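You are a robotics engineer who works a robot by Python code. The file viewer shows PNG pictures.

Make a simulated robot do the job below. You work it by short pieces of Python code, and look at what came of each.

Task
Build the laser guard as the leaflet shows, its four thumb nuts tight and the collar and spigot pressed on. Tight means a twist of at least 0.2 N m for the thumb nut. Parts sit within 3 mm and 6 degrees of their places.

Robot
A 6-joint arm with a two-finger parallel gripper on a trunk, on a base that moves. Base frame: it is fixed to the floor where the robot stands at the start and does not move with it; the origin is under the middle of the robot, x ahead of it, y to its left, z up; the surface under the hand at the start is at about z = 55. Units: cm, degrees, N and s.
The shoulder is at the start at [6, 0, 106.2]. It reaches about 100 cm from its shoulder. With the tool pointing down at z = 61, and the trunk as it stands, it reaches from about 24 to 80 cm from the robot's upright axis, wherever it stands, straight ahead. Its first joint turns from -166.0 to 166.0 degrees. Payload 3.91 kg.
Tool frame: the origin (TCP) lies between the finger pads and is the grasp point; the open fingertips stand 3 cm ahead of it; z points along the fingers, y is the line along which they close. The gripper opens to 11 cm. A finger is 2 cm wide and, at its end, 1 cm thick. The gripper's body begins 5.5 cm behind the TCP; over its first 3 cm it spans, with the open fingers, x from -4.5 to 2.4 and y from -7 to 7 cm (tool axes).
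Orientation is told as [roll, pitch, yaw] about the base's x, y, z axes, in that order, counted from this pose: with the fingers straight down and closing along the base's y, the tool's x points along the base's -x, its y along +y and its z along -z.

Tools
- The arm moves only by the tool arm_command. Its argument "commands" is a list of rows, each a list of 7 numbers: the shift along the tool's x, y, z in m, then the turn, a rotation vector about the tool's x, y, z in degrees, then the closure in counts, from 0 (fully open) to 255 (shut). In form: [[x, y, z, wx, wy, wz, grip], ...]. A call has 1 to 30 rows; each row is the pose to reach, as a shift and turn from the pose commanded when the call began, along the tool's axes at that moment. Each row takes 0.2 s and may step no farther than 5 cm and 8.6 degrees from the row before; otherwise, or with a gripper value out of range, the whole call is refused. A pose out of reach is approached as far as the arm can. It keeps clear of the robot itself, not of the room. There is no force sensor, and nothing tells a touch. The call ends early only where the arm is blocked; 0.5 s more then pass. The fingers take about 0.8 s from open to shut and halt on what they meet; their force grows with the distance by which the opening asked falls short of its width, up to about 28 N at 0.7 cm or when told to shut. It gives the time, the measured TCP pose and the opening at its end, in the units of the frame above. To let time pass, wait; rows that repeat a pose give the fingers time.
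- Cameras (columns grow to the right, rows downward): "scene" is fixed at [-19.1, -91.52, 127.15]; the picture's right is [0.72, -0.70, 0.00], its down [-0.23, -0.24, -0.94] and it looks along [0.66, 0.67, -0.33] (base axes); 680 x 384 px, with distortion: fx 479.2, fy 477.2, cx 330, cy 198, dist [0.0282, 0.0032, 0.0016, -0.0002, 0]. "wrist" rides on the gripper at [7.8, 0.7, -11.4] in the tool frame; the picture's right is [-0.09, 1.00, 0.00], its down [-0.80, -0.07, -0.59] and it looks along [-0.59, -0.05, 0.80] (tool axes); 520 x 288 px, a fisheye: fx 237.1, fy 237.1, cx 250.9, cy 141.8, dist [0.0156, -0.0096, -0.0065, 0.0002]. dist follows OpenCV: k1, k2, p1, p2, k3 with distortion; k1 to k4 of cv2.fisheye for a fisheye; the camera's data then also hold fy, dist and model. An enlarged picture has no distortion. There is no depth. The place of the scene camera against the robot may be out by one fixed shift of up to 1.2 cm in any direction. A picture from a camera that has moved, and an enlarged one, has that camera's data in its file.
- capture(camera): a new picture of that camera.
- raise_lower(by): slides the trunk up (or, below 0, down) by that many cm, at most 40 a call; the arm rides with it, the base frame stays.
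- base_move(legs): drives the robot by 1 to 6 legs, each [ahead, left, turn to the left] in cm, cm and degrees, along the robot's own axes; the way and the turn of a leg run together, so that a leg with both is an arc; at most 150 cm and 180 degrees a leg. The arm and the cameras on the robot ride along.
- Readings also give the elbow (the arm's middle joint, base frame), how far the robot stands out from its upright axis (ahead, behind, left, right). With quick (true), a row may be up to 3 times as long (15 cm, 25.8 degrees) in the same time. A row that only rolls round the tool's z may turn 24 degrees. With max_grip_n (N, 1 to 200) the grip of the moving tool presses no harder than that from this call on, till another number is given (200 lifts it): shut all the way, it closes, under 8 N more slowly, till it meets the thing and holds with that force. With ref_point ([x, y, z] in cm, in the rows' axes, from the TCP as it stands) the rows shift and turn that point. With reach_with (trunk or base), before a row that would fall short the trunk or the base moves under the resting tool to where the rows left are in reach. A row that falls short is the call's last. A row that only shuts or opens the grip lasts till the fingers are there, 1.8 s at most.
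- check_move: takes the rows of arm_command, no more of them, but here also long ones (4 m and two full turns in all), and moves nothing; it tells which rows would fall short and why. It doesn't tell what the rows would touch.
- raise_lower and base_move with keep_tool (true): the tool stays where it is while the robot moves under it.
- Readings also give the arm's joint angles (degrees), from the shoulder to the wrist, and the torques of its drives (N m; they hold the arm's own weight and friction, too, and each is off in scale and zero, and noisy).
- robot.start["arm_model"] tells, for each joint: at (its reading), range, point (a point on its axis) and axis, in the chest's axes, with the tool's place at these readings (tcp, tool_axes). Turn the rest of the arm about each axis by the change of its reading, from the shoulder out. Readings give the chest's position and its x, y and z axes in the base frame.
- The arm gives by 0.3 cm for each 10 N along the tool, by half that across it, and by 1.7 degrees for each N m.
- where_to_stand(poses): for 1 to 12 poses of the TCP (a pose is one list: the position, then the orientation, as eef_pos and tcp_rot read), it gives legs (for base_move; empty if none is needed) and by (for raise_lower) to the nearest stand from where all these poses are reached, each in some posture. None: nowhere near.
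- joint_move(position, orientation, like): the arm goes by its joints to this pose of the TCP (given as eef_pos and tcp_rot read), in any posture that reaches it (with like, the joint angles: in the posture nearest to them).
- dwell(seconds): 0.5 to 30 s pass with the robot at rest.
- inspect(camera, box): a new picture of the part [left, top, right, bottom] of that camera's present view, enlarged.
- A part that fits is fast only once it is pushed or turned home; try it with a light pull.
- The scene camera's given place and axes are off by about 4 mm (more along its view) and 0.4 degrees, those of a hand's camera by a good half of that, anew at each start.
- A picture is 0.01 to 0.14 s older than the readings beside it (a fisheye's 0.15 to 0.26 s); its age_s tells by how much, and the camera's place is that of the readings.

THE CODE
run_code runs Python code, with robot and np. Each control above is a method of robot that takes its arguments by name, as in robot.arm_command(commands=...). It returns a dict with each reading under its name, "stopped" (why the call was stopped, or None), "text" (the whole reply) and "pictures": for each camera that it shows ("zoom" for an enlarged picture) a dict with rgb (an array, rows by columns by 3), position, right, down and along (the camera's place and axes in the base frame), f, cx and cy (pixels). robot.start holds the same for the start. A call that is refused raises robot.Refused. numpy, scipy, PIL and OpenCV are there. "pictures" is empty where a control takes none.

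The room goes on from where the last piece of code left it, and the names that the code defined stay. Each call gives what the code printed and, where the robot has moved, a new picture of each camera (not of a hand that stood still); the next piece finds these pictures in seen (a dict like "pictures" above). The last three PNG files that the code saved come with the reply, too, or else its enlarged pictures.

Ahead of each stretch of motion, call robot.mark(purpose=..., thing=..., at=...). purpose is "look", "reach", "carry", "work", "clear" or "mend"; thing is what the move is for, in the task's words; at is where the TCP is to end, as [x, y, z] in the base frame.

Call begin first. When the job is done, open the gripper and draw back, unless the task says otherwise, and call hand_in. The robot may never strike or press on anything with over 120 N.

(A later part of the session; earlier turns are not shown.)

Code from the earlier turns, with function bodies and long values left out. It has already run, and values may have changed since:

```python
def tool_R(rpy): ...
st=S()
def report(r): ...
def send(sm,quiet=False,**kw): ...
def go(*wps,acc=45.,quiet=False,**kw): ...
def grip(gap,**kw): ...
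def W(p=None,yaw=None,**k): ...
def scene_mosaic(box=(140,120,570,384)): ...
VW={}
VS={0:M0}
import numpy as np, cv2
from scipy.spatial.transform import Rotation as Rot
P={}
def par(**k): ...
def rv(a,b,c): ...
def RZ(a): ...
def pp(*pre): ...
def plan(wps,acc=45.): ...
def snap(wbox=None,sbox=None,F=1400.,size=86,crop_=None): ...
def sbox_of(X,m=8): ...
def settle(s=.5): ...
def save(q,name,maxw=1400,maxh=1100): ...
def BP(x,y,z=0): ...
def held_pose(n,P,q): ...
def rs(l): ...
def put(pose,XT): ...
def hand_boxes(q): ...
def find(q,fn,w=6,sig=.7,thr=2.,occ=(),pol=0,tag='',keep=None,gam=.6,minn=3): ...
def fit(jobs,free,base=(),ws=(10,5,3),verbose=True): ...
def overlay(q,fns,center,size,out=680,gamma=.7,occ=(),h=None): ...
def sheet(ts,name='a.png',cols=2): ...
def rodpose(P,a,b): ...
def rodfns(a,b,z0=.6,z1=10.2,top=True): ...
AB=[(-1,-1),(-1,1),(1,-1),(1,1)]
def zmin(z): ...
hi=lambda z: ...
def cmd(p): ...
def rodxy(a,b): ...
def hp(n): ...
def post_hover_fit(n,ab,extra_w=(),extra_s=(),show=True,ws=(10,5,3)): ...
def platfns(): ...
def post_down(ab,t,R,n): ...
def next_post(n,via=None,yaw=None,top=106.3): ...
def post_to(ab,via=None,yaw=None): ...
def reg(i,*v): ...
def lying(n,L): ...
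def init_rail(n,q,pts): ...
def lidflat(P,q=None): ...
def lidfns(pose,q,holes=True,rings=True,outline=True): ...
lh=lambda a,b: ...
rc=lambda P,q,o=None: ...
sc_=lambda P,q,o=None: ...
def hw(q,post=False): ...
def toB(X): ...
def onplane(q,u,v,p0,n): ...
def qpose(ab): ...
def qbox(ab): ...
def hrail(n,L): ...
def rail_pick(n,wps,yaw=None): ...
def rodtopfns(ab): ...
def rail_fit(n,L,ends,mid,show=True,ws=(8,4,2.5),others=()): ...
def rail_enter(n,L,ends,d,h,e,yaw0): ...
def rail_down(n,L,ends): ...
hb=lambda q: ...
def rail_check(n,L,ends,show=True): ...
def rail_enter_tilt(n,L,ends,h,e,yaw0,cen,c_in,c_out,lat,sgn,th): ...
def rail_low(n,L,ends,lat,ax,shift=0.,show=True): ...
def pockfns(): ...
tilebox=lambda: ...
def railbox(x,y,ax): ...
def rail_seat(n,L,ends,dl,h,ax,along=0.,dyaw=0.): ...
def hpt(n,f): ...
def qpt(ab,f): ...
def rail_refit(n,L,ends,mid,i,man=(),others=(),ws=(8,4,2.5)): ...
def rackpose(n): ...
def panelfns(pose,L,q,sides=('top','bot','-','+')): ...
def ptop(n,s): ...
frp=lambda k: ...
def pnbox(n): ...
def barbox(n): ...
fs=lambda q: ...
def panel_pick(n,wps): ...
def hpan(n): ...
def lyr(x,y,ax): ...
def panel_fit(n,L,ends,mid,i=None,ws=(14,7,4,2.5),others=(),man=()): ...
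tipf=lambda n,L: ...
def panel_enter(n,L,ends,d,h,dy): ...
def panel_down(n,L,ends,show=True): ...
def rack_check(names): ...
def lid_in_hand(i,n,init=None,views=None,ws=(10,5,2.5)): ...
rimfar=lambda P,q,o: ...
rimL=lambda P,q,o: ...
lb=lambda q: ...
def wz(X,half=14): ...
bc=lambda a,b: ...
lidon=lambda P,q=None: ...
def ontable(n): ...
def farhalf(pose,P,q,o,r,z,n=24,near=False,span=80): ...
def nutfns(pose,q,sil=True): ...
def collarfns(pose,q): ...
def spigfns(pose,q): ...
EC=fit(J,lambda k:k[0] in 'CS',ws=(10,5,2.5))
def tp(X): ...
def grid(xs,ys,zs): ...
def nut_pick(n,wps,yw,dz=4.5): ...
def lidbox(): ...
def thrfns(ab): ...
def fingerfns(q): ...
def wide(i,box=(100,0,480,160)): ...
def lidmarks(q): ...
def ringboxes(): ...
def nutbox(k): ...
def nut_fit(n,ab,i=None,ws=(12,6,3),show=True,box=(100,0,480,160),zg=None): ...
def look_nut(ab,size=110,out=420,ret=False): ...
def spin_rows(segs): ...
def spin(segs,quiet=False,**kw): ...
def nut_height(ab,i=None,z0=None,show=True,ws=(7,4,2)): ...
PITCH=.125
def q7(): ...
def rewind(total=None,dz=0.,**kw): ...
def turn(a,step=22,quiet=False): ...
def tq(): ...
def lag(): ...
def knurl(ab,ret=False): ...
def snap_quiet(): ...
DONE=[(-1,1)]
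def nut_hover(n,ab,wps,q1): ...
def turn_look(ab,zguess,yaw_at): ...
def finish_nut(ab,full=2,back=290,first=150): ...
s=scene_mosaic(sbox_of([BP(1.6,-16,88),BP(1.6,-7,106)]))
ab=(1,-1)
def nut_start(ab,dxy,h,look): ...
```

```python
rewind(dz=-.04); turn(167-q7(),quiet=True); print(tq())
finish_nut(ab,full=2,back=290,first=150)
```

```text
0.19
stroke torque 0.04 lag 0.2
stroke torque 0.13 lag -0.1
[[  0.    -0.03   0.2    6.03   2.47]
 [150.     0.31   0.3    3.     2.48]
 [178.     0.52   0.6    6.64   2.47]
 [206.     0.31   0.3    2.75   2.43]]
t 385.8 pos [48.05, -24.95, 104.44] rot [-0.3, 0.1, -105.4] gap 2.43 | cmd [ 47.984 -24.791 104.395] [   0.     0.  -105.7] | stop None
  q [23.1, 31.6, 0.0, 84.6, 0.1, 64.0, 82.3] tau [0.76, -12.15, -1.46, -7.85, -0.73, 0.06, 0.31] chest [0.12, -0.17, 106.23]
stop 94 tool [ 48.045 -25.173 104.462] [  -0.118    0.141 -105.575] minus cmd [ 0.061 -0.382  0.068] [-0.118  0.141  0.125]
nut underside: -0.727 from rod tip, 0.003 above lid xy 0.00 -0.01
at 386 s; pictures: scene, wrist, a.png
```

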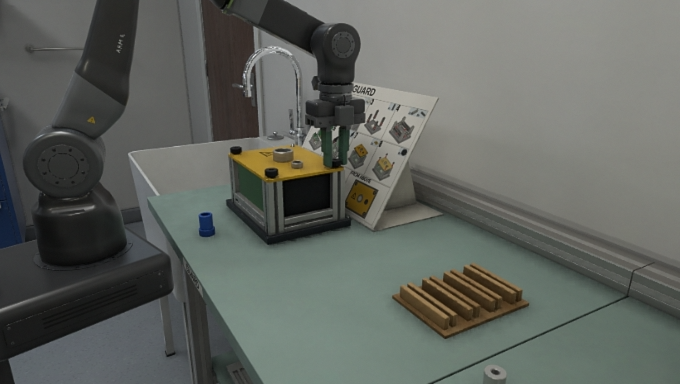

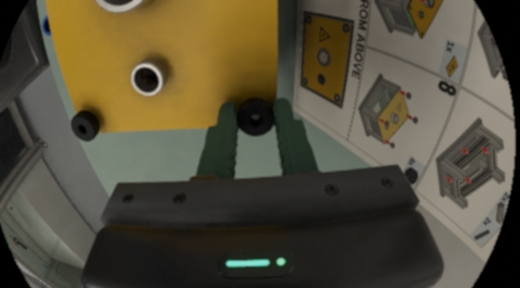

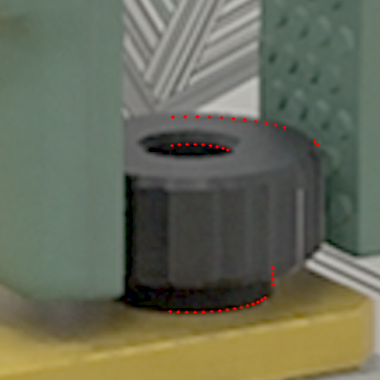

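```python
DONE.append((1,-1))
robot.mark(purpose='clear',thing='thumb nut',at=(st.P+[0,0,4]).round(1).tolist())
grip(4.2,quiet=True)
st.off=np.array([-.02,-.15,.05])
nut_pick('N3',[W([st.P[0],st.P[1],109],-85,r=2),W(cmd(BP(-2.3,20.5,108)),85,r=4)],125)
st.off=np.array([.02,-.12,.03]); ab=(1,1); rt=rodxy(*ab)
i,t,R=nut_hover('HN3',ab,[W([st.P[0],st.P[1],105],140,r=4),W(cmd(BP(2.5,15.5,107.8)),155,r=3)],-1.0)
```

```text
t 396.5 pos [46.89, 8.94, 91.45] rot [0.1, 0.0, 124.8] gap 2.44 | cmd [46.855  9.189 91.347] [  0.   0. 125.] | stop None
  q [-21.5, 38.1, 0.0, 103.1, 0.0, 38.8, -103.4] tau [-0.48, -11.66, -1.0, -4.48, -0.38, -0.1, 0.06] chest [0.22, 0.05, 106.15]
t 399.5 pos [53.11, -5.72, 105.99] rot [-0.1, -0.2, 166.7] gap 2.44 | cmd [ 53.102  -5.501 105.949] [  0.   0. 167.] | stop None
  q [-1.0, 28.9, 0.0, 86.1, 0.0, 65.1, -165.9] tau [-0.84, -12.6, -1.56, -7.85, -0.68, -0.03, 0.15] chest [0.23, -0.0, 106.15]
stop 95 tool [ 53.032  -5.723 105.934] [ -0.029  -0.246 166.752] minus cmd [-0.069 -0.222 -0.016] [-0.029 -0.246 -0.248]
edges 8 pts 94 median |r| 0.69 px within 1px 0.63
HN3_x=0.142(0.017)  HN3_y=-0.008(0.006)  HN3_z=-3.461(0.027)  HN3_a=0.004(0.099)  HN3_b=0.000(0.100)  HN3_c=0.000(0.010)
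v95_x=0.109(0.007)  v95_y=-0.060(0.009)  v95_z=0.056(0.016)  v95_a=-0.132(0.045)  v95_b=0.093(0.047)  v95_c=-0.058(0.027)
nut bottom - rod top [-0.136 -0.124  0.75 ] tool axis - rod [ 0.009 -0.163  2.21 ] tilt [  0.12   -0.306 166.693]
at 400 s; pictures: scene, wrist, a.png
```

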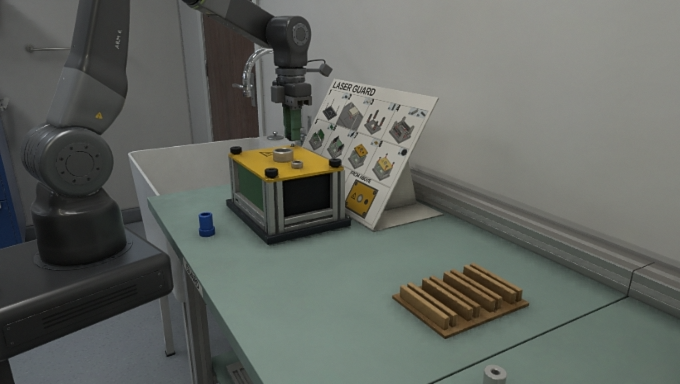

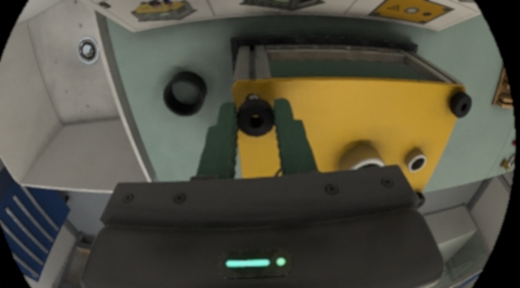

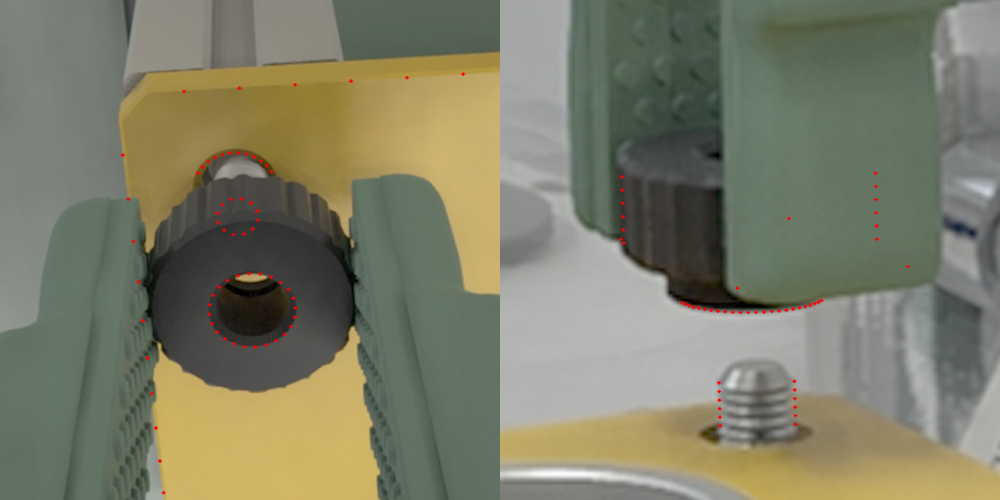

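```python
def spin_about(turn_,dz,gap,c,step=20,end_shift=None):
    rows,a,z=spin_rows([(turn_,dz,gap,step)]); c=np.array([c[0],c[1],0.])
    for row in rows:
        sft=(c-RZ(row[5])@c)/100; row[0]=sft[0]; row[1]=sft[1]
    r=robot.arm_command(commands=[[float(x) for x in row] for row in rows]); st.r=r
    st.P=st.P+tool_R(st.rpy)@(np.array(rows[-1][:3])*100); st.rpy=st.rpy-[0,0,a]; st.gap=gap
    if r['stopped']: print('STOPPED',r['text'])
    return r
p=st.P+[.125,.115,0]; zc=st.P[2]-.75
r=go(W([p[0],p[1],zc+.3],v=2,r=.1),W([p[0],p[1],zc-.34],v=1.2),acc=10)
robot.mark(purpose='work',thing='thumb nut',at=[round(rt[0],1),round(rt[1],1),104.4])
cN=(-.13,0)
a1=st.rpy[2]+130; r=spin_about(a1,PITCH*a1/360,0,cN); A_=nut_height(ab,z0=-.33)
a2=167-q7(); r=spin_about(a2,PITCH*a2/360,0,cN); report(r); sheet([A_]);
```

```text
t 401.2 pos [53.18, -5.57, 104.99] rot [-0.1, -0.2, 166.7] gap 2.44 | cmd [ 53.227  -5.386 104.859] [  0.   0. 167.] | stop None
  q [-1.1, 29.8, 0.0, 86.6, 0.0, 63.8, -165.7] tau [-2.28, -11.15, -0.57, -8.37, -0.39, -0.29, 0.09] chest [0.22, -0.01, 106.16]
stop 96 tool [ 53.143  -5.597 104.897] [  -0.017   -0.121 -130.616] minus cmd [-0.041 -0.34   0.14 ] [-0.017 -0.121 -0.616]
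nut underside: -0.302 from rod tip, 0.429 above lid xy 0.01 -0.01
t 405.9 pos [53.28, -5.63, 104.83] rot [0.1, -0.1, -165.5] gap 2.44 | cmd [ 53.226  -5.324 104.744] [   0.     0.  -165.2] | stop None
  q [-1.2, 29.8, 0.0, 86.9, -0.1, 63.3, 166.8] tau [-1.07, -10.05, -1.59, -6.72, -0.26, -0.1, 0.03] chest [0.2, -0.02, 106.15]
at 406 s; pictures: scene, wrist, a.png
```

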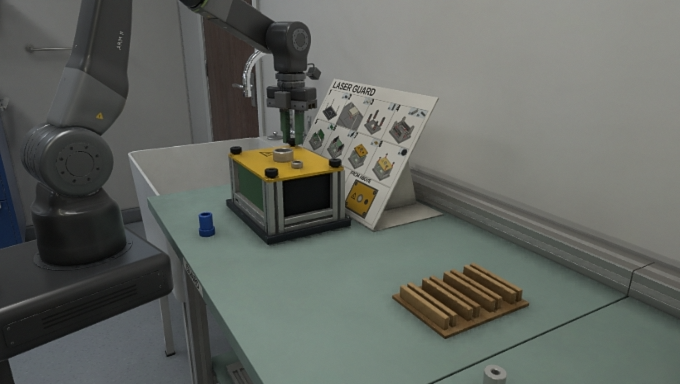

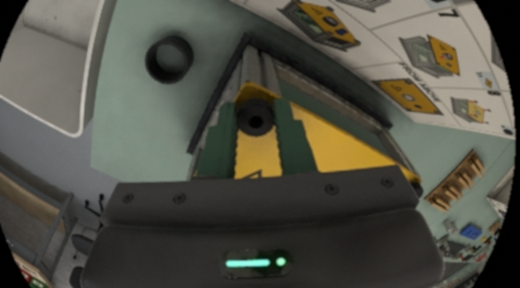

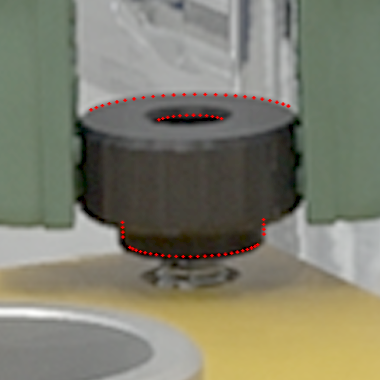

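```python
rows,a_,z_=spin_rows([(0,0,3.7,0),(-(q7()+167),-.07,3.7,23.5),(0,0,0,0)])
for k,row in enumerate(rows): row[0]=-.0013*min(1,k/6)
r=robot.arm_command(commands=[[float(x) for x in row] for row in rows]); st.r=r
st.P=st.P+tool_R(st.rpy)@(np.array(rows[-1][:3])*100); st.rpy=st.rpy-[0,0,a_]; st.gap=0; report(r)
A_=turn_look(ab,-.44,-130); report(st.r); sheet([A_]);
```

```text
t 411.2 pos [53.18, -5.57, 104.83] rot [0.0, -0.2, 168.7] gap 2.48 | cmd [ 53.1    -5.357 104.814] [  0.    0.  168.6] | stop None
  q [-1.1, 29.7, 0.0, 87.0, 0.0, 63.4, -167.7] tau [-2.05, -12.51, -1.11, -7.16, -0.21, 0.17, 0.06] chest [0.24, -0.02, 106.15]
stop 97 tool [ 53.132  -5.64  104.734] [   0.131   -0.111 -129.739] minus cmd [ 0.032 -0.283  0.023] [ 0.131 -0.111  0.261]
nut underside: -0.427 from rod tip, 0.303 above lid xy 0.01 -0.01
torque 0.11
t 415.6 pos [53.06, -5.53, 104.74] rot [0.1, 0.0, -165.8] gap 2.48 | cmd [ 53.1    -5.357 104.698] [   0.     0.  -165.9] | stop None
  q [-1.3, 29.7, 0.0, 87.3, -0.2, 62.9, 167.1] tau [-2.66, -12.39, -1.24, -7.62, -0.07, -0.08, 0.11] chest [0.12, -0.14, 106.17]
at 416 s; pictures: scene, wrist, a.png
```

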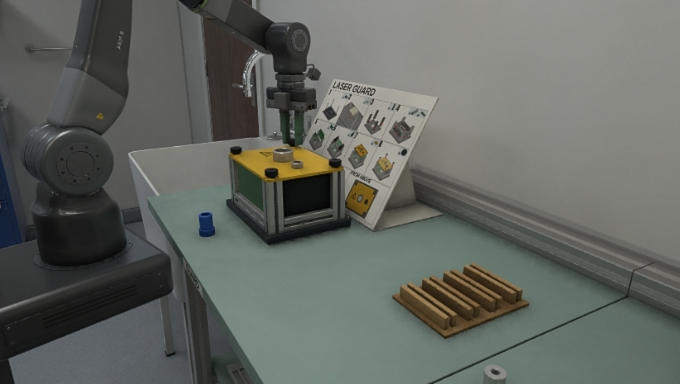

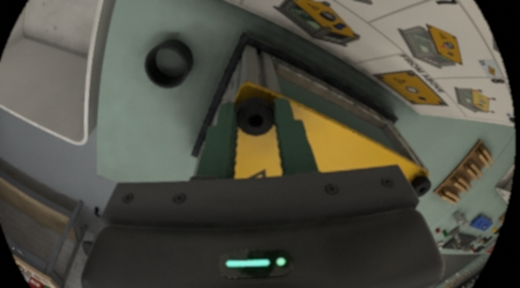

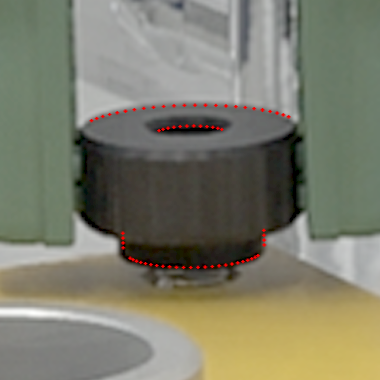

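```python
rows,a_,z_=spin_rows([(0,0,3.7,0),(-(q7()+167),0,3.7,23.5),(0,0,0,0)])
sf=tool_R(st.rpy).T@np.array([0,-.1,0])/100
for k,row in enumerate(rows): row[0]=sf[0]*min(1,k/6); row[1]=sf[1]*min(1,k/6)
r=robot.arm_command(commands=[[float(x) for x in row] for row in rows]); st.r=r
st.P=st.P+[0,-.1,0]; st.rpy=st.rpy-[0,0,a_]; st.gap=0
turn(167-q7(),quiet=True); print(tq())
finish_nut(ab,full=1,back=310,first=170)
```

```text
0.05
stroke torque 0.06 lag 0.1
[[  0.     0.09  -0.2    9.3    2.45]
 [170.     0.26   0.3    7.6    2.48]
 [198.     0.35   0.2    8.92   2.49]
 [226.     0.38   0.5    3.53   2.48]
 [254.     0.38   0.3    1.87   2.47]]
t 442.7 pos [53.04, -5.57, 104.38] rot [-0.1, 0.0, -109.8] gap 2.47 | cmd [ 53.1    -5.457 104.378] [   0.     0.  -110.1] | stop None
  q [-1.1, 30.0, 0.0, 87.3, 0.1, 62.8, 110.8] tau [0.47, -12.07, -1.07, -7.49, -0.55, 0.26, 0.38] chest [0.12, -0.1, 106.17]
stop 103 tool [ 53.085  -5.706 104.431] [  -0.171    0.079 -109.843] minus cmd [-0.015 -0.249  0.054] [-0.171  0.079  0.257]
nut underside: -0.687 from rod tip, 0.044 above lid xy -0.01 0.00
at 443 s; pictures: scene, wrist, a.png
```

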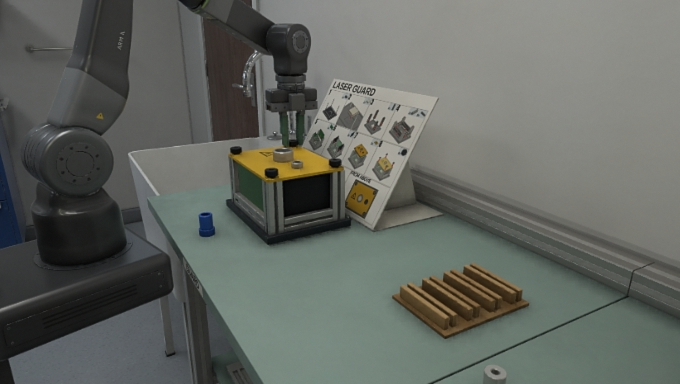

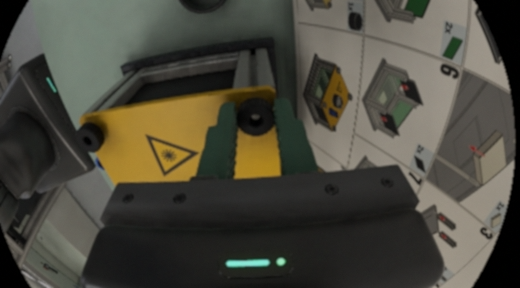

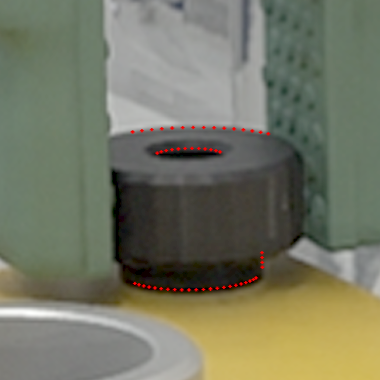

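```python
r=turn(45,step=14,quiet=True); print(tq(),lag(),knurl(ab),r['finger_gap']); report(r)
A_=nut_height(ab,z0=-.7)
w=VW[95]
E=[find(w,f,8,occ=hand_boxes(w)) for f in collarfns(ontable('C'),w)]; print('collar',[round(float(np.median(e.res(P)*e.sig)),1) for e in E if e])
sheet([A_,overlay(w,collarfns(ontable('C'),w),[P['C_x'],P['C_y'],89.5],420,out=380,gamma=.5)]);
```

```text
0.38 0.19999999999998863 1.148803492578022 2.45
t 444.0 pos [53.03, -5.58, 104.33] rot [-0.2, 0.0, -154.9] gap 2.45 | cmd [ 53.1    -5.457 104.362] [   0.     0.  -155.1] | stop None
  q [-1.0, 30.0, 0.0, 87.3, 0.2, 62.7, 155.8] tau [-0.52, -12.19, -1.28, -7.61, -0.72, -0.01, 0.38] chest [0.12, -0.1, 106.17]
stop 105 tool [ 53.074  -5.575 104.424] [  -0.125   -0.163 -154.957] minus cmd [-0.026 -0.118  0.062] [-0.125 -0.163  0.143]
nut underside: -0.708 from rod tip, 0.023 above lid xy -0.03 0.02
collar [-3.3, 2.0, -3.2, 2.5, 0.0]
at 444 s; pictures: scene, wrist, a.png
```

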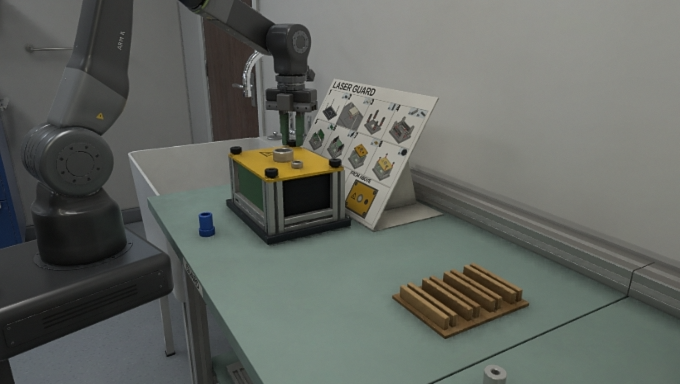

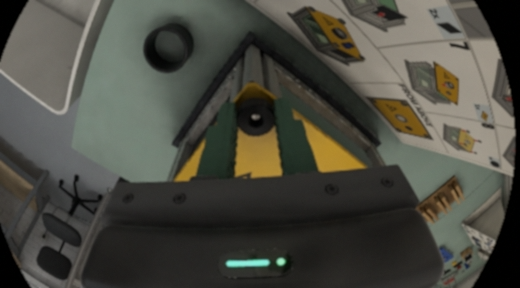

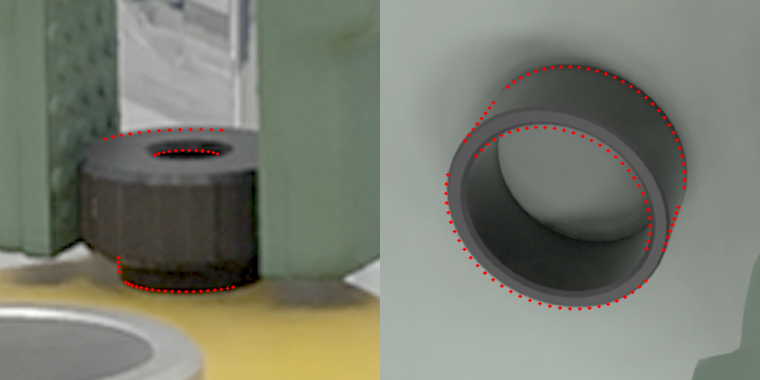

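```python
DONE.append((1,1))
E=fit([(w,collarfns(ontable('C'),w),hand_boxes(w))],('C_x','C_y'),base=[e for e in EC if e.q['cam']=='wrist' and False],ws=(8,4)); pp('C_')
g=np.array([(P['C_x']+51.427)/2,(P['C_y']+4.235)/2,P['Tb']+4.3]); yw=P['Byaw']-90
robot.mark(purpose='clear',thing='thumb nut',at=(st.P+[0,0,3]).round(1).tolist())
grip(4.2,quiet=True)
st.off=np.array([.0,-.16,.06])
robot.mark(purpose='reach',thing='collar',at=g.round(1).tolist())
sm=plan([W([st.P[0],st.P[1],108],-140,r=1.5),W(cmd([g[0],g[1],107]),-110,r=3,gap=7),W(cmd(g+[0,0,6]),yw,r=2),W(cmd(g),v=9)])
r=send(np.vstack([sm,np.r_[sm[-1,:6],0]]))
assert 5.05<r['finger_gap']<5.5
robot.mark(purpose='carry',thing='collar',at=BP(0,0,105.4).round(1).tolist())
st.off=np.array([-.02,-.12,.06])
r=go(W([st.P[0],st.P[1],109.8],r=3,v=14),W(cmd(BP(0,0,109.8)),r=1,v=16),W(cmd(BP(0,0,108.2)),v=4),acc=25); settle()
i=snap(None,sbox_of([BP(0,0,101),BP(0,0,109)])); VW[i]=wide(i,(70,0,440,170)); w,s=VW[i],VS[i]
par(HCo_x=(0,.2),HCo_y=(0,.03),HCo_z=(-4.3,.1),HCo_a=(0,.2),HCo_b=(0,.5),HCo_c=(0,.01)); hc=hpan('HCo')
def cyl_fit(n,fnsf,i,rad,hgt,ws=(10,5,2.5)):
    w,s=VW[i],VS[i]; hn=hpan(n)
    hb=lambda q:(held_pose(n,P,q),(-rad,-rad,0),(rad,rad,hgt))
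    fb=lambda q:[(b[0],np.array(b[1])-[.1,0,0],np.array(b[2])+[.1,0,.05]) for b in hand_boxes(q)]
    ringbase=[lambda P,q,o:farhalf(lidon,P,q,o,P['Dro'],P['Dt'],24,True,60)]
    J1=[(w,lambda:lidfns(lidon,w,holes=False),lambda:hand_boxes(w)+[hb(w)]+[nutbox(k) for k in AB]+EXTRA)]
    J2=[(w,lambda:fnsf(hn,w),lambda:fb(w)),(s,lambda:fnsf(hn,s),lambda:fb(s))]
    fit(J1,lambda k:k.startswith('v%d_'%i),ws=(14,7,3),verbose=False)
    E=fit(J1+J2,lambda k:k.startswith(n+'_') or k.startswith('v%d_'%i),ws=ws); pp(n+'_','v%d_'%i)
    return held_pose(n,P,w)
EXTRA=[]
t,R=cyl_fit('HCo',collarfns,i,2.7,3.05)
rc_=put(lidon(P),(np.array([[0,0,P['Dt']+P['Drh']]]),np.zeros((1,3))))[0][0]
print('collar bottom - ring top',t-rc_,Rot.from_matrix(R).as_euler('xyz',degrees=True))
sheet([overlay(w,collarfns(hc,w)+lidfns(lidon,w,holes=False),t,900,out=600,gamma=.55),overlay(s,collarfns(hc,s)+lidfns(lidon,s,holes=False),t,230,out=600,gamma=.55)]);
```

```text
edges 5 pts 103 median |r| 0.46 px within 1px 0.78
C_x=51.457(0.004)  C_y=4.147(0.005)
t 449.5 pos [51.51, 4.21, 92.29] rot [0.0, 0.1, -104.9] gap 5.25 | cmd [51.442  4.351 92.187] [   0.       0.    -104.778] | stop None
  q [-13.5, 40.0, 0.0, 96.4, 0.1, 43.5, 118.3] tau [0.14, -13.03, -0.97, -4.41, -0.48, 0.05, 0.11] chest [0.15, -0.05, 106.2]
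t 453.5 pos [43.71, -13.56, 108.13] rot [0.0, 0.1, -104.9] gap 5.25 | cmd [ 43.827 -13.378 108.14 ] [   0.       0.    -104.778] | stop None
  q [10.5, 18.7, 0.0, 96.4, 0.1, 64.8, 94.4] tau [-0.97, -9.16, -1.42, -8.01, -0.75, 0.0, 0.15] chest [0.05, -0.01, 106.26]
stop 106 tool [ 43.707 -13.646 108.239] [   0.003    0.153 -104.965] minus cmd [-0.12  -0.267  0.099] [ 0.003  0.153 -0.187]
edges 12 pts 216 median |r| 0.56 px within 1px 0.70
HCo_x=-0.072(0.005)  HCo_y=0.007(0.005)  HCo_z=-4.309(0.008)  HCo_a=0.149(0.104)  HCo_b=0.271(0.087)  HCo_c=-0.000(0.010)
v106_x=0.125(0.009)  v106_y=-0.021(0.012)  v106_z=0.006(0.006)  v106_a=0.110(0.043)  v106_b=0.020(0.047)  v106_c=0.051(0.030)
collar bottom - ring top [ 0.047 -0.1    0.696] [   0.103    0.525 -104.914]
at 454 s; pictures: scene, wrist, a.png
```

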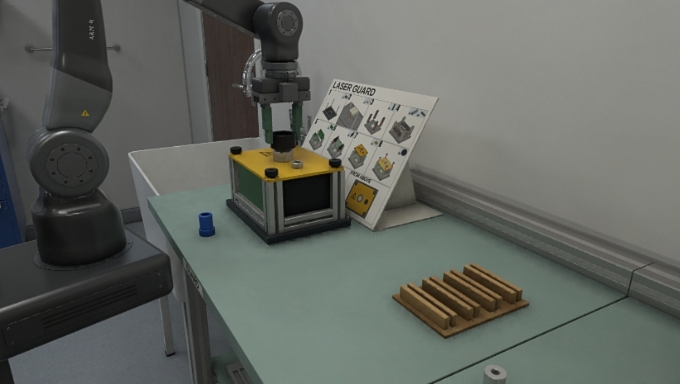

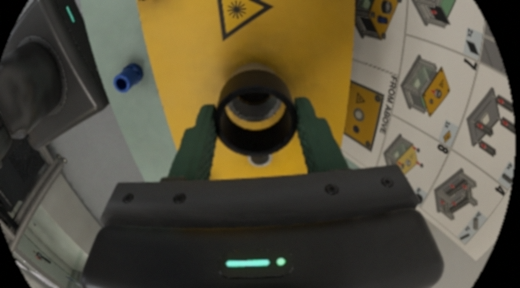

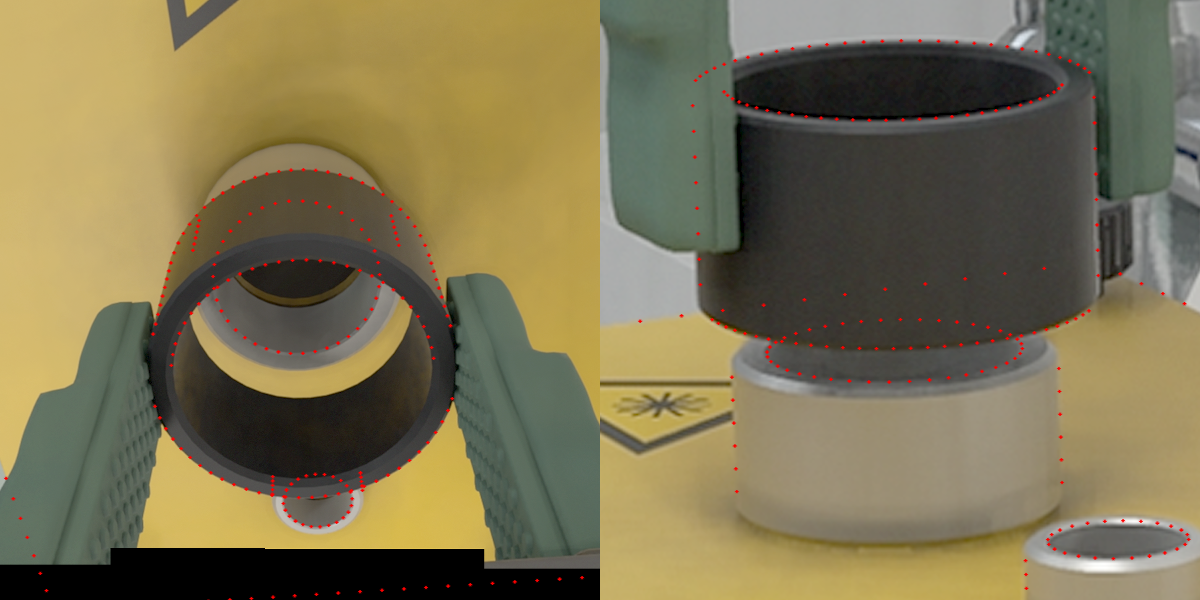

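```python
robot.mark(purpose='work',thing='collar',at=BP(0,0,105.4).round(1).tolist())
p=st.P+[-.045,.1,0]; zring=st.P[2]-.696; zseat=zring-P['Drh']
r=go(W([p[0],p[1],zring+.3],v=2,r=.1),W([p[0],p[1],zring-1.1],v=1.5),acc=10)
def on_ring(fnsf,cx,size=230,z0=1.1,out=520,hide=()):
    c0=put(lidon(P),(np.array([[cx,0,P['Dt']]]),np.zeros((1,3))))[0][0]
    i=snap(None,sbox_of([c0,c0+[0,0,7]])); s=VS[i]
    par(M_z=(z0,1.),M_x=(0,.04),M_y=(0,.04),M_a=(0,1),M_b=(0,1))
    ps=lambda P,q=None:(c0+np.array([P['M_x'],P['M_y'],P['M_z']]),rv(P['M_a'],P['M_b'],0))
    fb=[(b[0],np.array(b[1])-[.1,.05,0],np.array(b[2])+[.1,.05,.05]) for b in hand_boxes(s)]+list(hide)
    fit([(s,fnsf(ps,s),fb)],lambda k:k.startswith('M_'),ws=(14,7,3),verbose=False); pp('M_')
    return overlay(s,fnsf(ps,s),c0+[0,0,2.2],size,out=out,gamma=.55,occ=fb)
sheet([on_ring(collarfns,0,z0=1.2)]);
```

```text
t 455.8 pos [43.69, -13.43, 106.46] rot [0.0, 0.1, -104.9] gap 5.25 | cmd [ 43.782 -13.278 106.344] [   0.       0.    -104.778] | stop None
  q [10.3, 20.1, 0.0, 98.1, 0.1, 61.8, 94.6] tau [-0.72, -8.76, -1.09, -7.05, -0.66, 0.04, 0.04] chest [0.06, -0.02, 106.26]
stop 107 tool [ 43.712 -13.499 106.301] [  -0.028    0.07  -104.998] minus cmd [-0.069 -0.22  -0.043] [-0.028  0.07  -0.22 ]
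M_z=1.053(0.012)  M_x=-0.019(0.027)  M_y=0.016(0.031)  M_a=0.297(0.190)  M_b=-0.368(0.232)
at 456 s; pictures: scene, wrist, a.png
```

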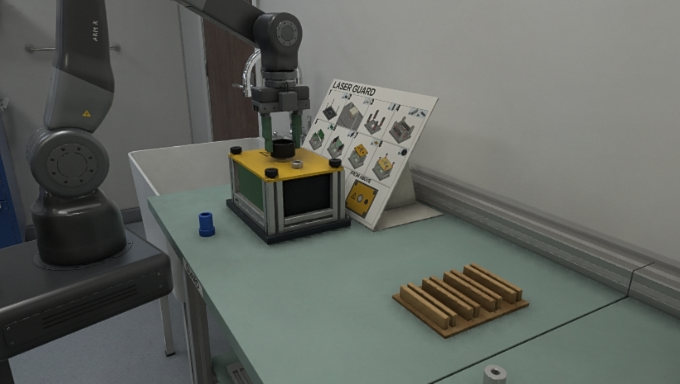

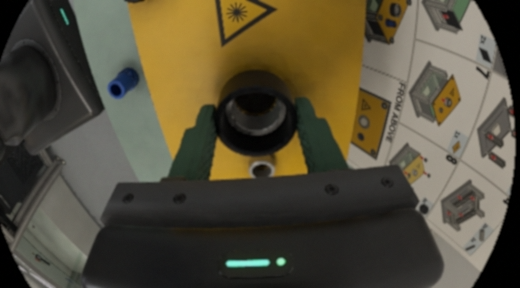

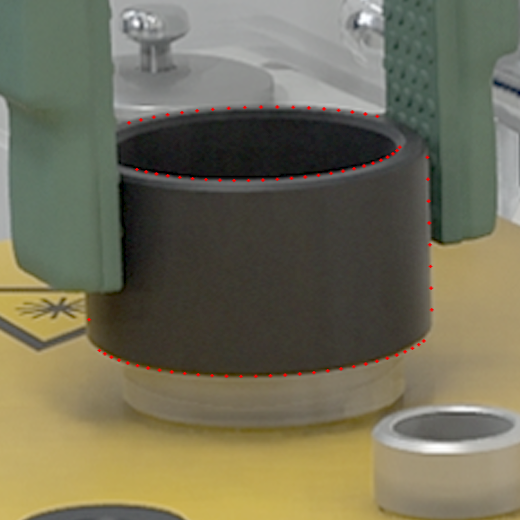

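```python
r=go(W([st.P[0],st.P[1],zseat-.6],v=1.5),acc=10)
sheet([on_ring(collarfns,0,z0=.15)]);
```

```text
t 457.4 pos [43.71, -13.41, 105.38] rot [0.1, 0.0, -104.9] gap 5.25 | cmd [ 43.782 -13.278 104.653] [   0.       0.    -104.778] | stop None
  q [10.3, 21.1, 0.0, 98.9, 0.0, 60.0, 94.6] tau [-0.68, -4.36, -0.76, 0.0, 0.08, 0.85, 0.12] chest [0.01, 0.02, 106.29]
stop 108 tool [ 43.767 -13.482 105.236] [   0.194    0.016 -104.963] minus cmd [-0.015 -0.204  0.582] [ 0.194  0.016 -0.185]
M_z=0.035(0.012)  M_x=-0.006(0.027)  M_y=-0.001(0.031)  M_a=0.209(0.189)  M_b=-0.091(0.239)
at 457 s; pictures: scene, wrist, a.png
```

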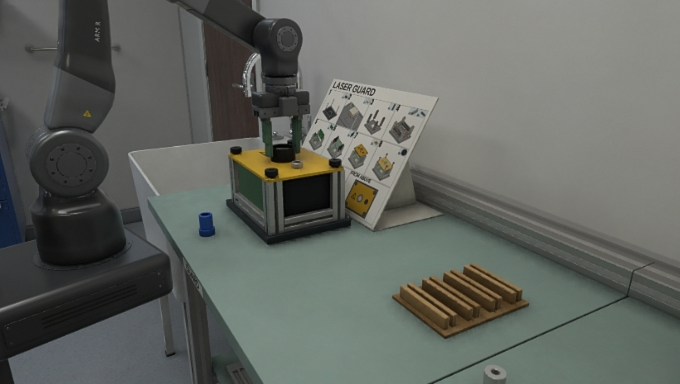

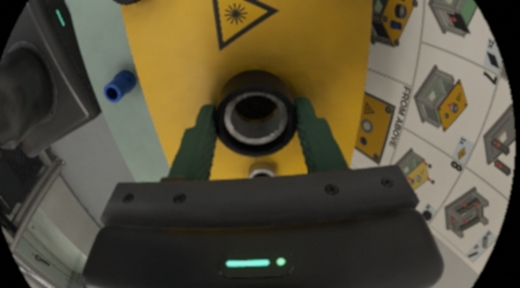

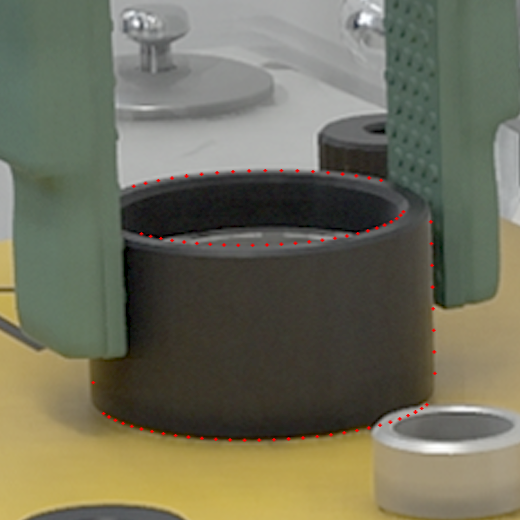

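```python
r=go(W([st.P[0],st.P[1],zseat+.2],v=1.5),acc=10)
sheet([on_ring(collarfns,0,z0=.05)]);
```

```text
t 458.5 pos [43.74, -13.41, 105.38] rot [0.1, 0.0, -104.9] gap 5.25 | cmd [ 43.782 -13.278 105.453] [   0.       0.    -104.778] | stop None
  q [10.3, 20.8, 0.0, 99.0, 0.0, 60.0, 94.6] tau [-0.47, -10.74, -0.84, -6.74, -0.66, 1.18, -0.01] chest [0.17, -0.01, 106.2]
stop 109 tool [ 43.79  -13.487 105.242] [   0.208    0.042 -104.969] minus cmd [ 0.008 -0.209 -0.211] [ 0.208  0.042 -0.191]
M_z=0.051(0.012)  M_x=0.005(0.027)  M_y=-0.012(0.031)  M_a=0.244(0.191)  M_b=0.029(0.238)
at 459 s; pictures: scene, wrist, a.png
```

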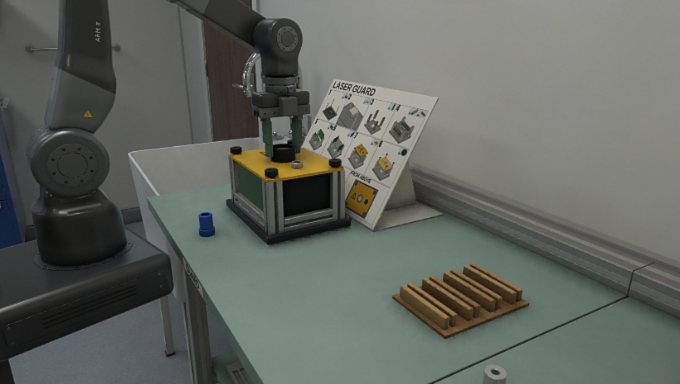

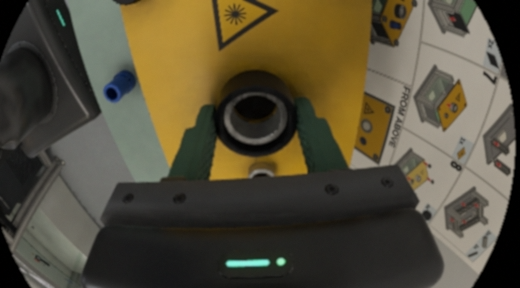

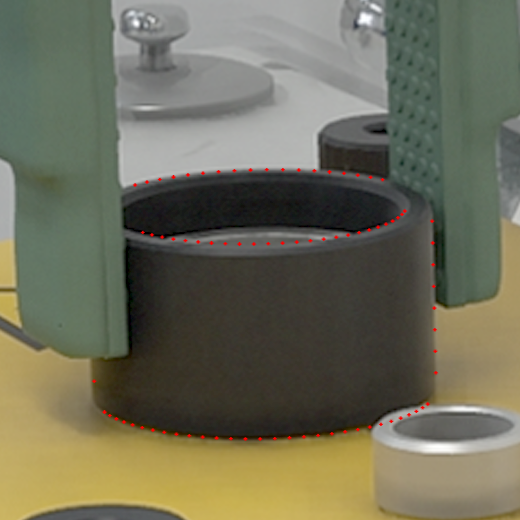

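```python
r=go(W([st.P[0]-.05,st.P[1],zseat+.35],v=1.5),acc=10)
sheet([on_ring(collarfns,0,z0=.05,out=400)]);
```

```text
t 459.0 pos [43.74, -13.41, 105.38] rot [0.1, 0.0, -104.9] gap 5.25 | cmd [ 43.732 -13.278 105.603] [   0.       0.    -104.778] | stop None
  q [10.3, 20.8, 0.0, 99.0, 0.0, 60.0, 94.6] tau [-0.22, -11.58, -1.06, -7.67, -0.79, 1.1, 0.11] chest [0.18, -0.01, 106.21]
stop 110 tool [ 43.789 -13.487 105.241] [   0.202    0.046 -104.967] minus cmd [ 0.058 -0.208 -0.362] [ 0.202  0.046 -0.189]
M_z=0.048(0.012)  M_x=0.006(0.027)  M_y=-0.011(0.031)  M_a=0.256(0.197)  M_b=-0.046(0.232)
at 459 s; pictures: scene, wrist, a.png
```

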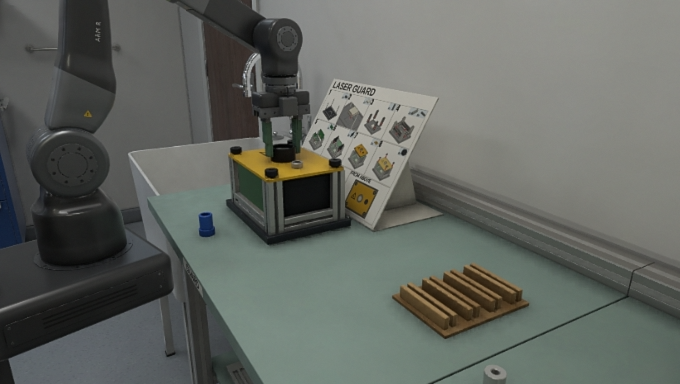

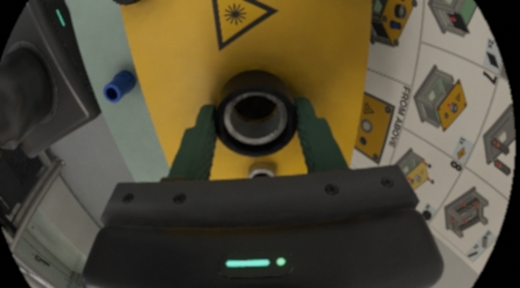

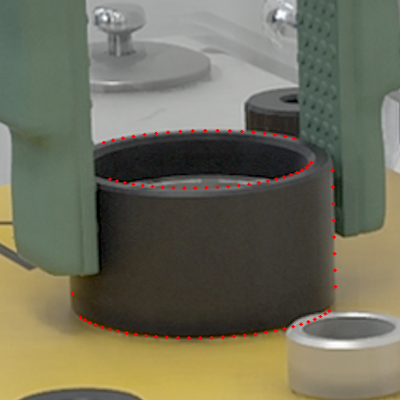

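```python
s=scene_mosaic(sbox_of([[P['S_x'],P['S_y'],88],[P['S_x'],P['S_y'],93]])); s['id']=st.n
print('spigot unmoved?',[round(float(np.median(e.res(P)*e.sig)),1) for e in [find(s,f,5) for f in spigfns(ontable('S'),s)] if e])
robot.mark(purpose='clear',thing='collar',at=BP(0,0,109).round(1).tolist())
grip(6.8,quiet=True)
g=np.array([P['S_x'],P['S_y'],P['Tb']+4.9]); st.off=np.array([-.02,-.17,.06])
robot.mark(purpose='reach',thing='spigot',at=g.round(1).tolist())
sm=plan([W([st.P[0],st.P[1],109.5],r=2),W(cmd([g[0]+1,g[1],108.5]),r=4,gap=4.4),W(cmd(g+[0,0,6]),r=2),W(cmd(g),v=9)])
r=send(np.vstack([sm,np.r_[sm[-1,:6],0]]))
assert 2.45<r['finger_gap']<2.85
sr=put(lidon(P),(np.array([[P['Dsx'],0,P['Dt']+P['Dsh']]]),np.zeros((1,3))))[0][0]
robot.mark(purpose='carry',thing='spigot',at=[round(sr[0],1),round(sr[1],1),105.9])
st.off=np.array([-.02,-.2,.08])
r=go(W([st.P[0],st.P[1],109.6],r=3,v=14),W(cmd(sr+[0,0,7.2]),r=1,v=16),W(cmd(sr+[0,0,5.55]),v=4),acc=25); settle()
i=snap(None,sbox_of([sr-[0,0,2],sr+[0,0,7]])); VW[i]=wide(i,(70,0,440,170)); w,s=VW[i],VS[i]
par(HS_x=(0,.2),HS_y=(0,.03),HS_z=(-4.9,.1),HS_a=(0,.2),HS_b=(0,.5),HS_c=(0,.01)); hs_=hpan('HS')
EXTRA=[(lidon(P),(-2.7,-2.7,0),(2.7,2.7,3.7))]
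t,R=cyl_fit('HS',spigfns,i,1.6,4.3)
print('spigot bottom - ring top',t-sr,Rot.from_matrix(R).as_euler('xyz',degrees=True))
sheet([overlay(w,spigfns(hs_,w)+lidfns(lidon,w,holes=False),t+[0,0,1],800,out=600,gamma=.6),overlay(s,spigfns(hs_,s)+lidfns(lidon,s,holes=False),t+[0,0,1],230,out=600,gamma=.6)]);
```

```text
spigot unmoved? [0.4, 0.1, 0.6, 0.8, 0.4, 1.1]
t 464.9 pos [26.37, -9.56, 92.96] rot [0.0, 0.0, -104.9] gap 2.6 | cmd [26.38  -9.509 92.787] [   0.       0.    -104.778] | stop None
  q [8.5, 21.2, 0.0, 133.8, 0.1, 25.0, 96.3] tau [-0.32, -6.33, -1.66, -2.58, -0.38, -0.05, 0.15] chest [0.04, -0.06, 106.23]
t 469.3 pos [42.07, -20.03, 107.76] rot [0.0, 0.1, -104.9] gap 2.61 | cmd [ 42.101 -19.839 107.707] [   0.       0.    -104.778] | stop None
  q [19.9, 20.3, 0.0, 95.1, 0.1, 64.5, 85.0] tau [-0.34, -10.22, -1.47, -8.12, -0.78, -0.01, 0.09] chest [0.07, -0.09, 106.23]
stop 111 tool [ 42.153 -20.048 107.68 ] [   0.063    0.068 -104.895] minus cmd [ 0.052 -0.209 -0.027] [ 0.063  0.068 -0.117]
edges 9 pts 155 median |r| 0.43 px within 1px 0.81
HS_x=0.021(0.007)  HS_y=-0.004(0.005)  HS_z=-4.925(0.011)  HS_a=-0.061(0.086)  HS_b=0.191(0.102)  HS_c=0.000(0.010)
v111_x=-0.073(0.016)  v111_y=0.082(0.021)  v111_z=0.115(0.006)  v111_a=0.030(0.049)  v111_b=-0.021(0.056)  v111_c=0.031(0.032)
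spigot bottom - ring top [-0.002  0.06   0.632] [   0.014    0.294 -104.864]
at 470 s; pictures: scene, wrist, a.png
```

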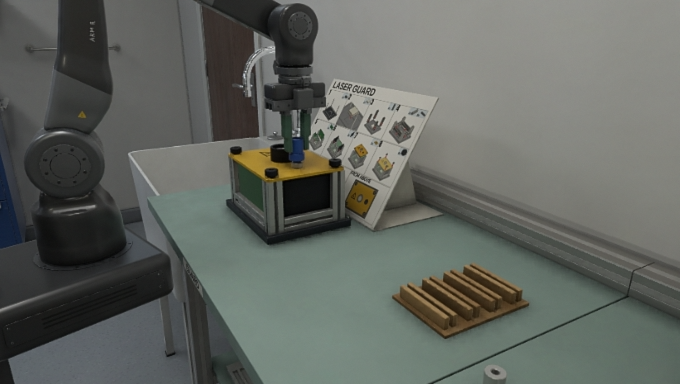

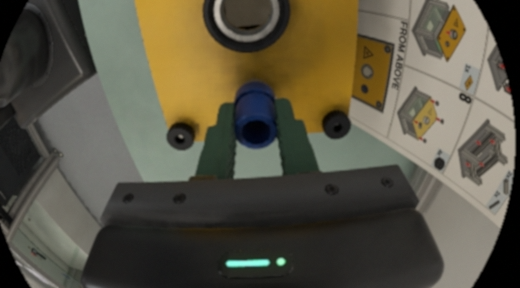

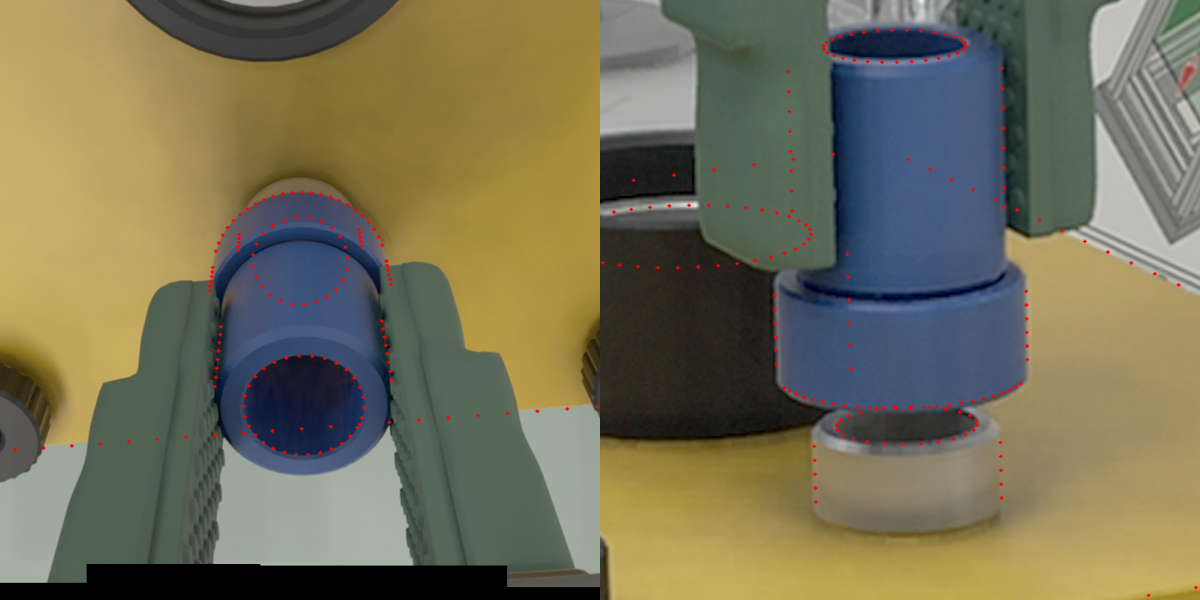

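```python
robot.mark(purpose='work',thing='spigot',at=[round(sr[0],1),round(sr[1],1),105.9])
p=st.P+[.015,-.055,0]; zring=st.P[2]-.632; zseat=zring-P['Dsh']
r=go(W([p[0],p[1],zring+.3],v=2,r=.1),W([p[0],p[1],zring-.5],v=1.5),acc=10)
A_=on_ring(spigfns,P['Dsx'],z0=.7,out=450)
if P['M_z']<.85:
    r=go(W([st.P[0],st.P[1],zseat-.62],v=1.5),acc=10)
    B_=on_ring(spigfns,P['Dsx'],z0=.1,out=450); sheet([A_,B_])
else: sheet([A_])
```

```text
t 471.1 pos [41.93, -20.04, 106.48] rot [0.0, 0.1, -104.9] gap 2.61 | cmd [ 42.116 -19.894 106.575] [   0.       0.    -104.778] | stop None
  q [20.0, 21.3, 0.0, 96.1, 0.1, 62.6, 84.8] tau [0.63, -9.43, -1.06, -7.83, -0.72, 0.05, 0.05] chest [0.08, -0.09, 106.23]
stop 112 tool [ 42.027 -20.145 106.699] [   0.012    0.08  -104.869] minus cmd [-0.089 -0.251  0.124] [ 0.012  0.08  -0.091]
M_z=0.643(0.018)  M_x=-0.031(0.026)  M_y=0.007(0.030)  M_a=0.176(0.490)  M_b=0.232(0.453)
t 472.5 pos [41.96, -19.95, 106.07] rot [0.1, 0.1, -104.9] gap 2.61 | cmd [ 42.116 -19.894 105.267] [   0.       0.    -104.778] | stop None
  q [19.9, 21.9, 0.0, 96.5, 0.1, 61.5, 84.9] tau [0.2, -3.61, -1.45, -0.68, 0.0, -0.48, 0.02] chest [-0.08, -0.04, 106.29]
stop 113 tool [ 41.871 -19.946 106.005] [   0.217    0.02  -104.89 ] minus cmd [-0.246 -0.052  0.738] [ 0.217  0.02  -0.112]
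M_z=0.074(0.019)  M_x=-0.031(0.027)  M_y=0.009(0.031)  M_a=0.240(0.570)  M_b=-0.921(0.552)
at 473 s; pictures: scene, wrist, a.png
```

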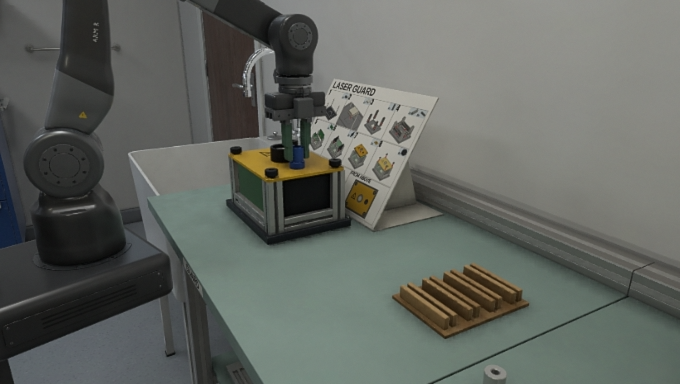

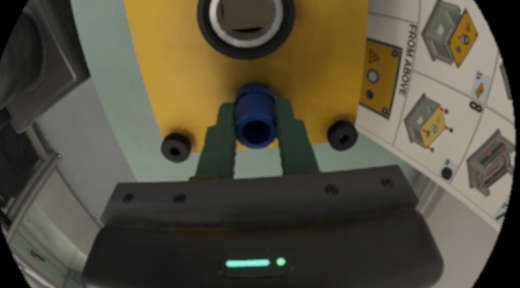

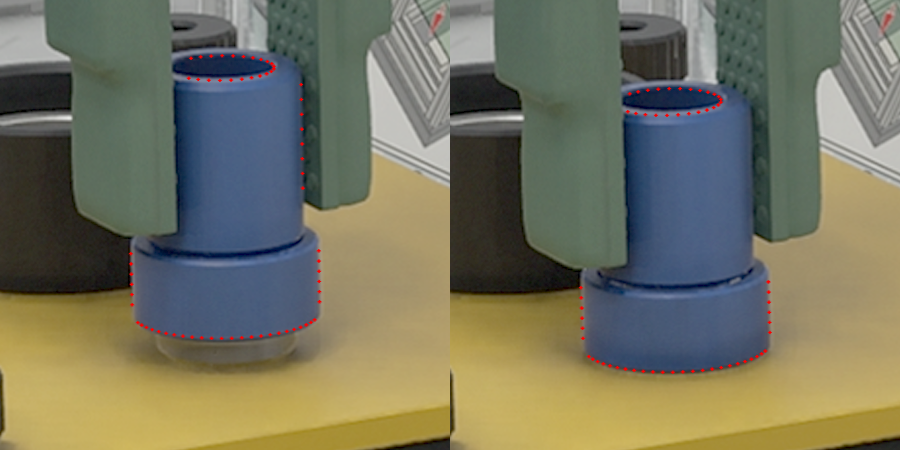

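```python
robot.mark(purpose='work',thing='spigot',at=[float(st.P[0]),float(st.P[1]),float(zseat-1.0)])
go(W([st.P[0],st.P[1],zseat-1.0],v=1.5),acc=10)
print(st.r['text'][:900])
sheet([on_ring(spigfns,P['Dsx'],z0=.05)])
```

```text
t 473.2 pos [41.96, -19.95, 106.07] rot [0.1, 0.0, -104.9] gap 2.61 | cmd [ 42.116 -19.894 104.887] [   0.       0.    -104.778] | stop None
  q [20.0, 22.0, 0.0, 96.4, 0.1, 61.5, 84.9] tau [0.53, -1.75, -1.35, -0.38, 0.19, -0.92, 0.0] chest [-0.16, 0.07, 106.31]
time: 473.2
eef_pos: [41.96, -19.95, 106.07]
tcp_rot: [0.1, 0.0, -104.9]
finger_gap: 2.61
joint angles: [20.0, 22.0, 0.0, 96.4, 0.1, 61.5, 84.9]
joint torques: [0.53, -1.75, -1.35, -0.38, 0.19, -0.92, 0.0]
elbow: [16.75, -3.84, 148.0]
joints allow a turn about the tool's z of: [80.0, -250.0]
trunk travel left (down, up): [-47.7, 6.3]
robot x, y, heading: [0.24, -0.02, 0.1]
stands out: [49.5, 28.0, 28.0, 28.0]
chest position: [-0.16, 0.07, 106.31]
chest axes: [[1.0, 0.0, 0.0008], [0.0, 1.0, -0.0003], [-0.0008, 0.0003, 1.0]]
stop 114 tool [ 41.875 -19.951 105.997] [   0.246    0.002 -104.895] minus cmd [-0.242 -0.057  1.11 ] [ 0.246  0.002 -0.117]
M_z=0.073(0.019)  M_x=-0.031(0.027)  M_y=0.008(0.031)  M_a=0.241(0.558)  M_b=-0.902(0.546)
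at 473 s; pictures: scene, wrist, a.png
```

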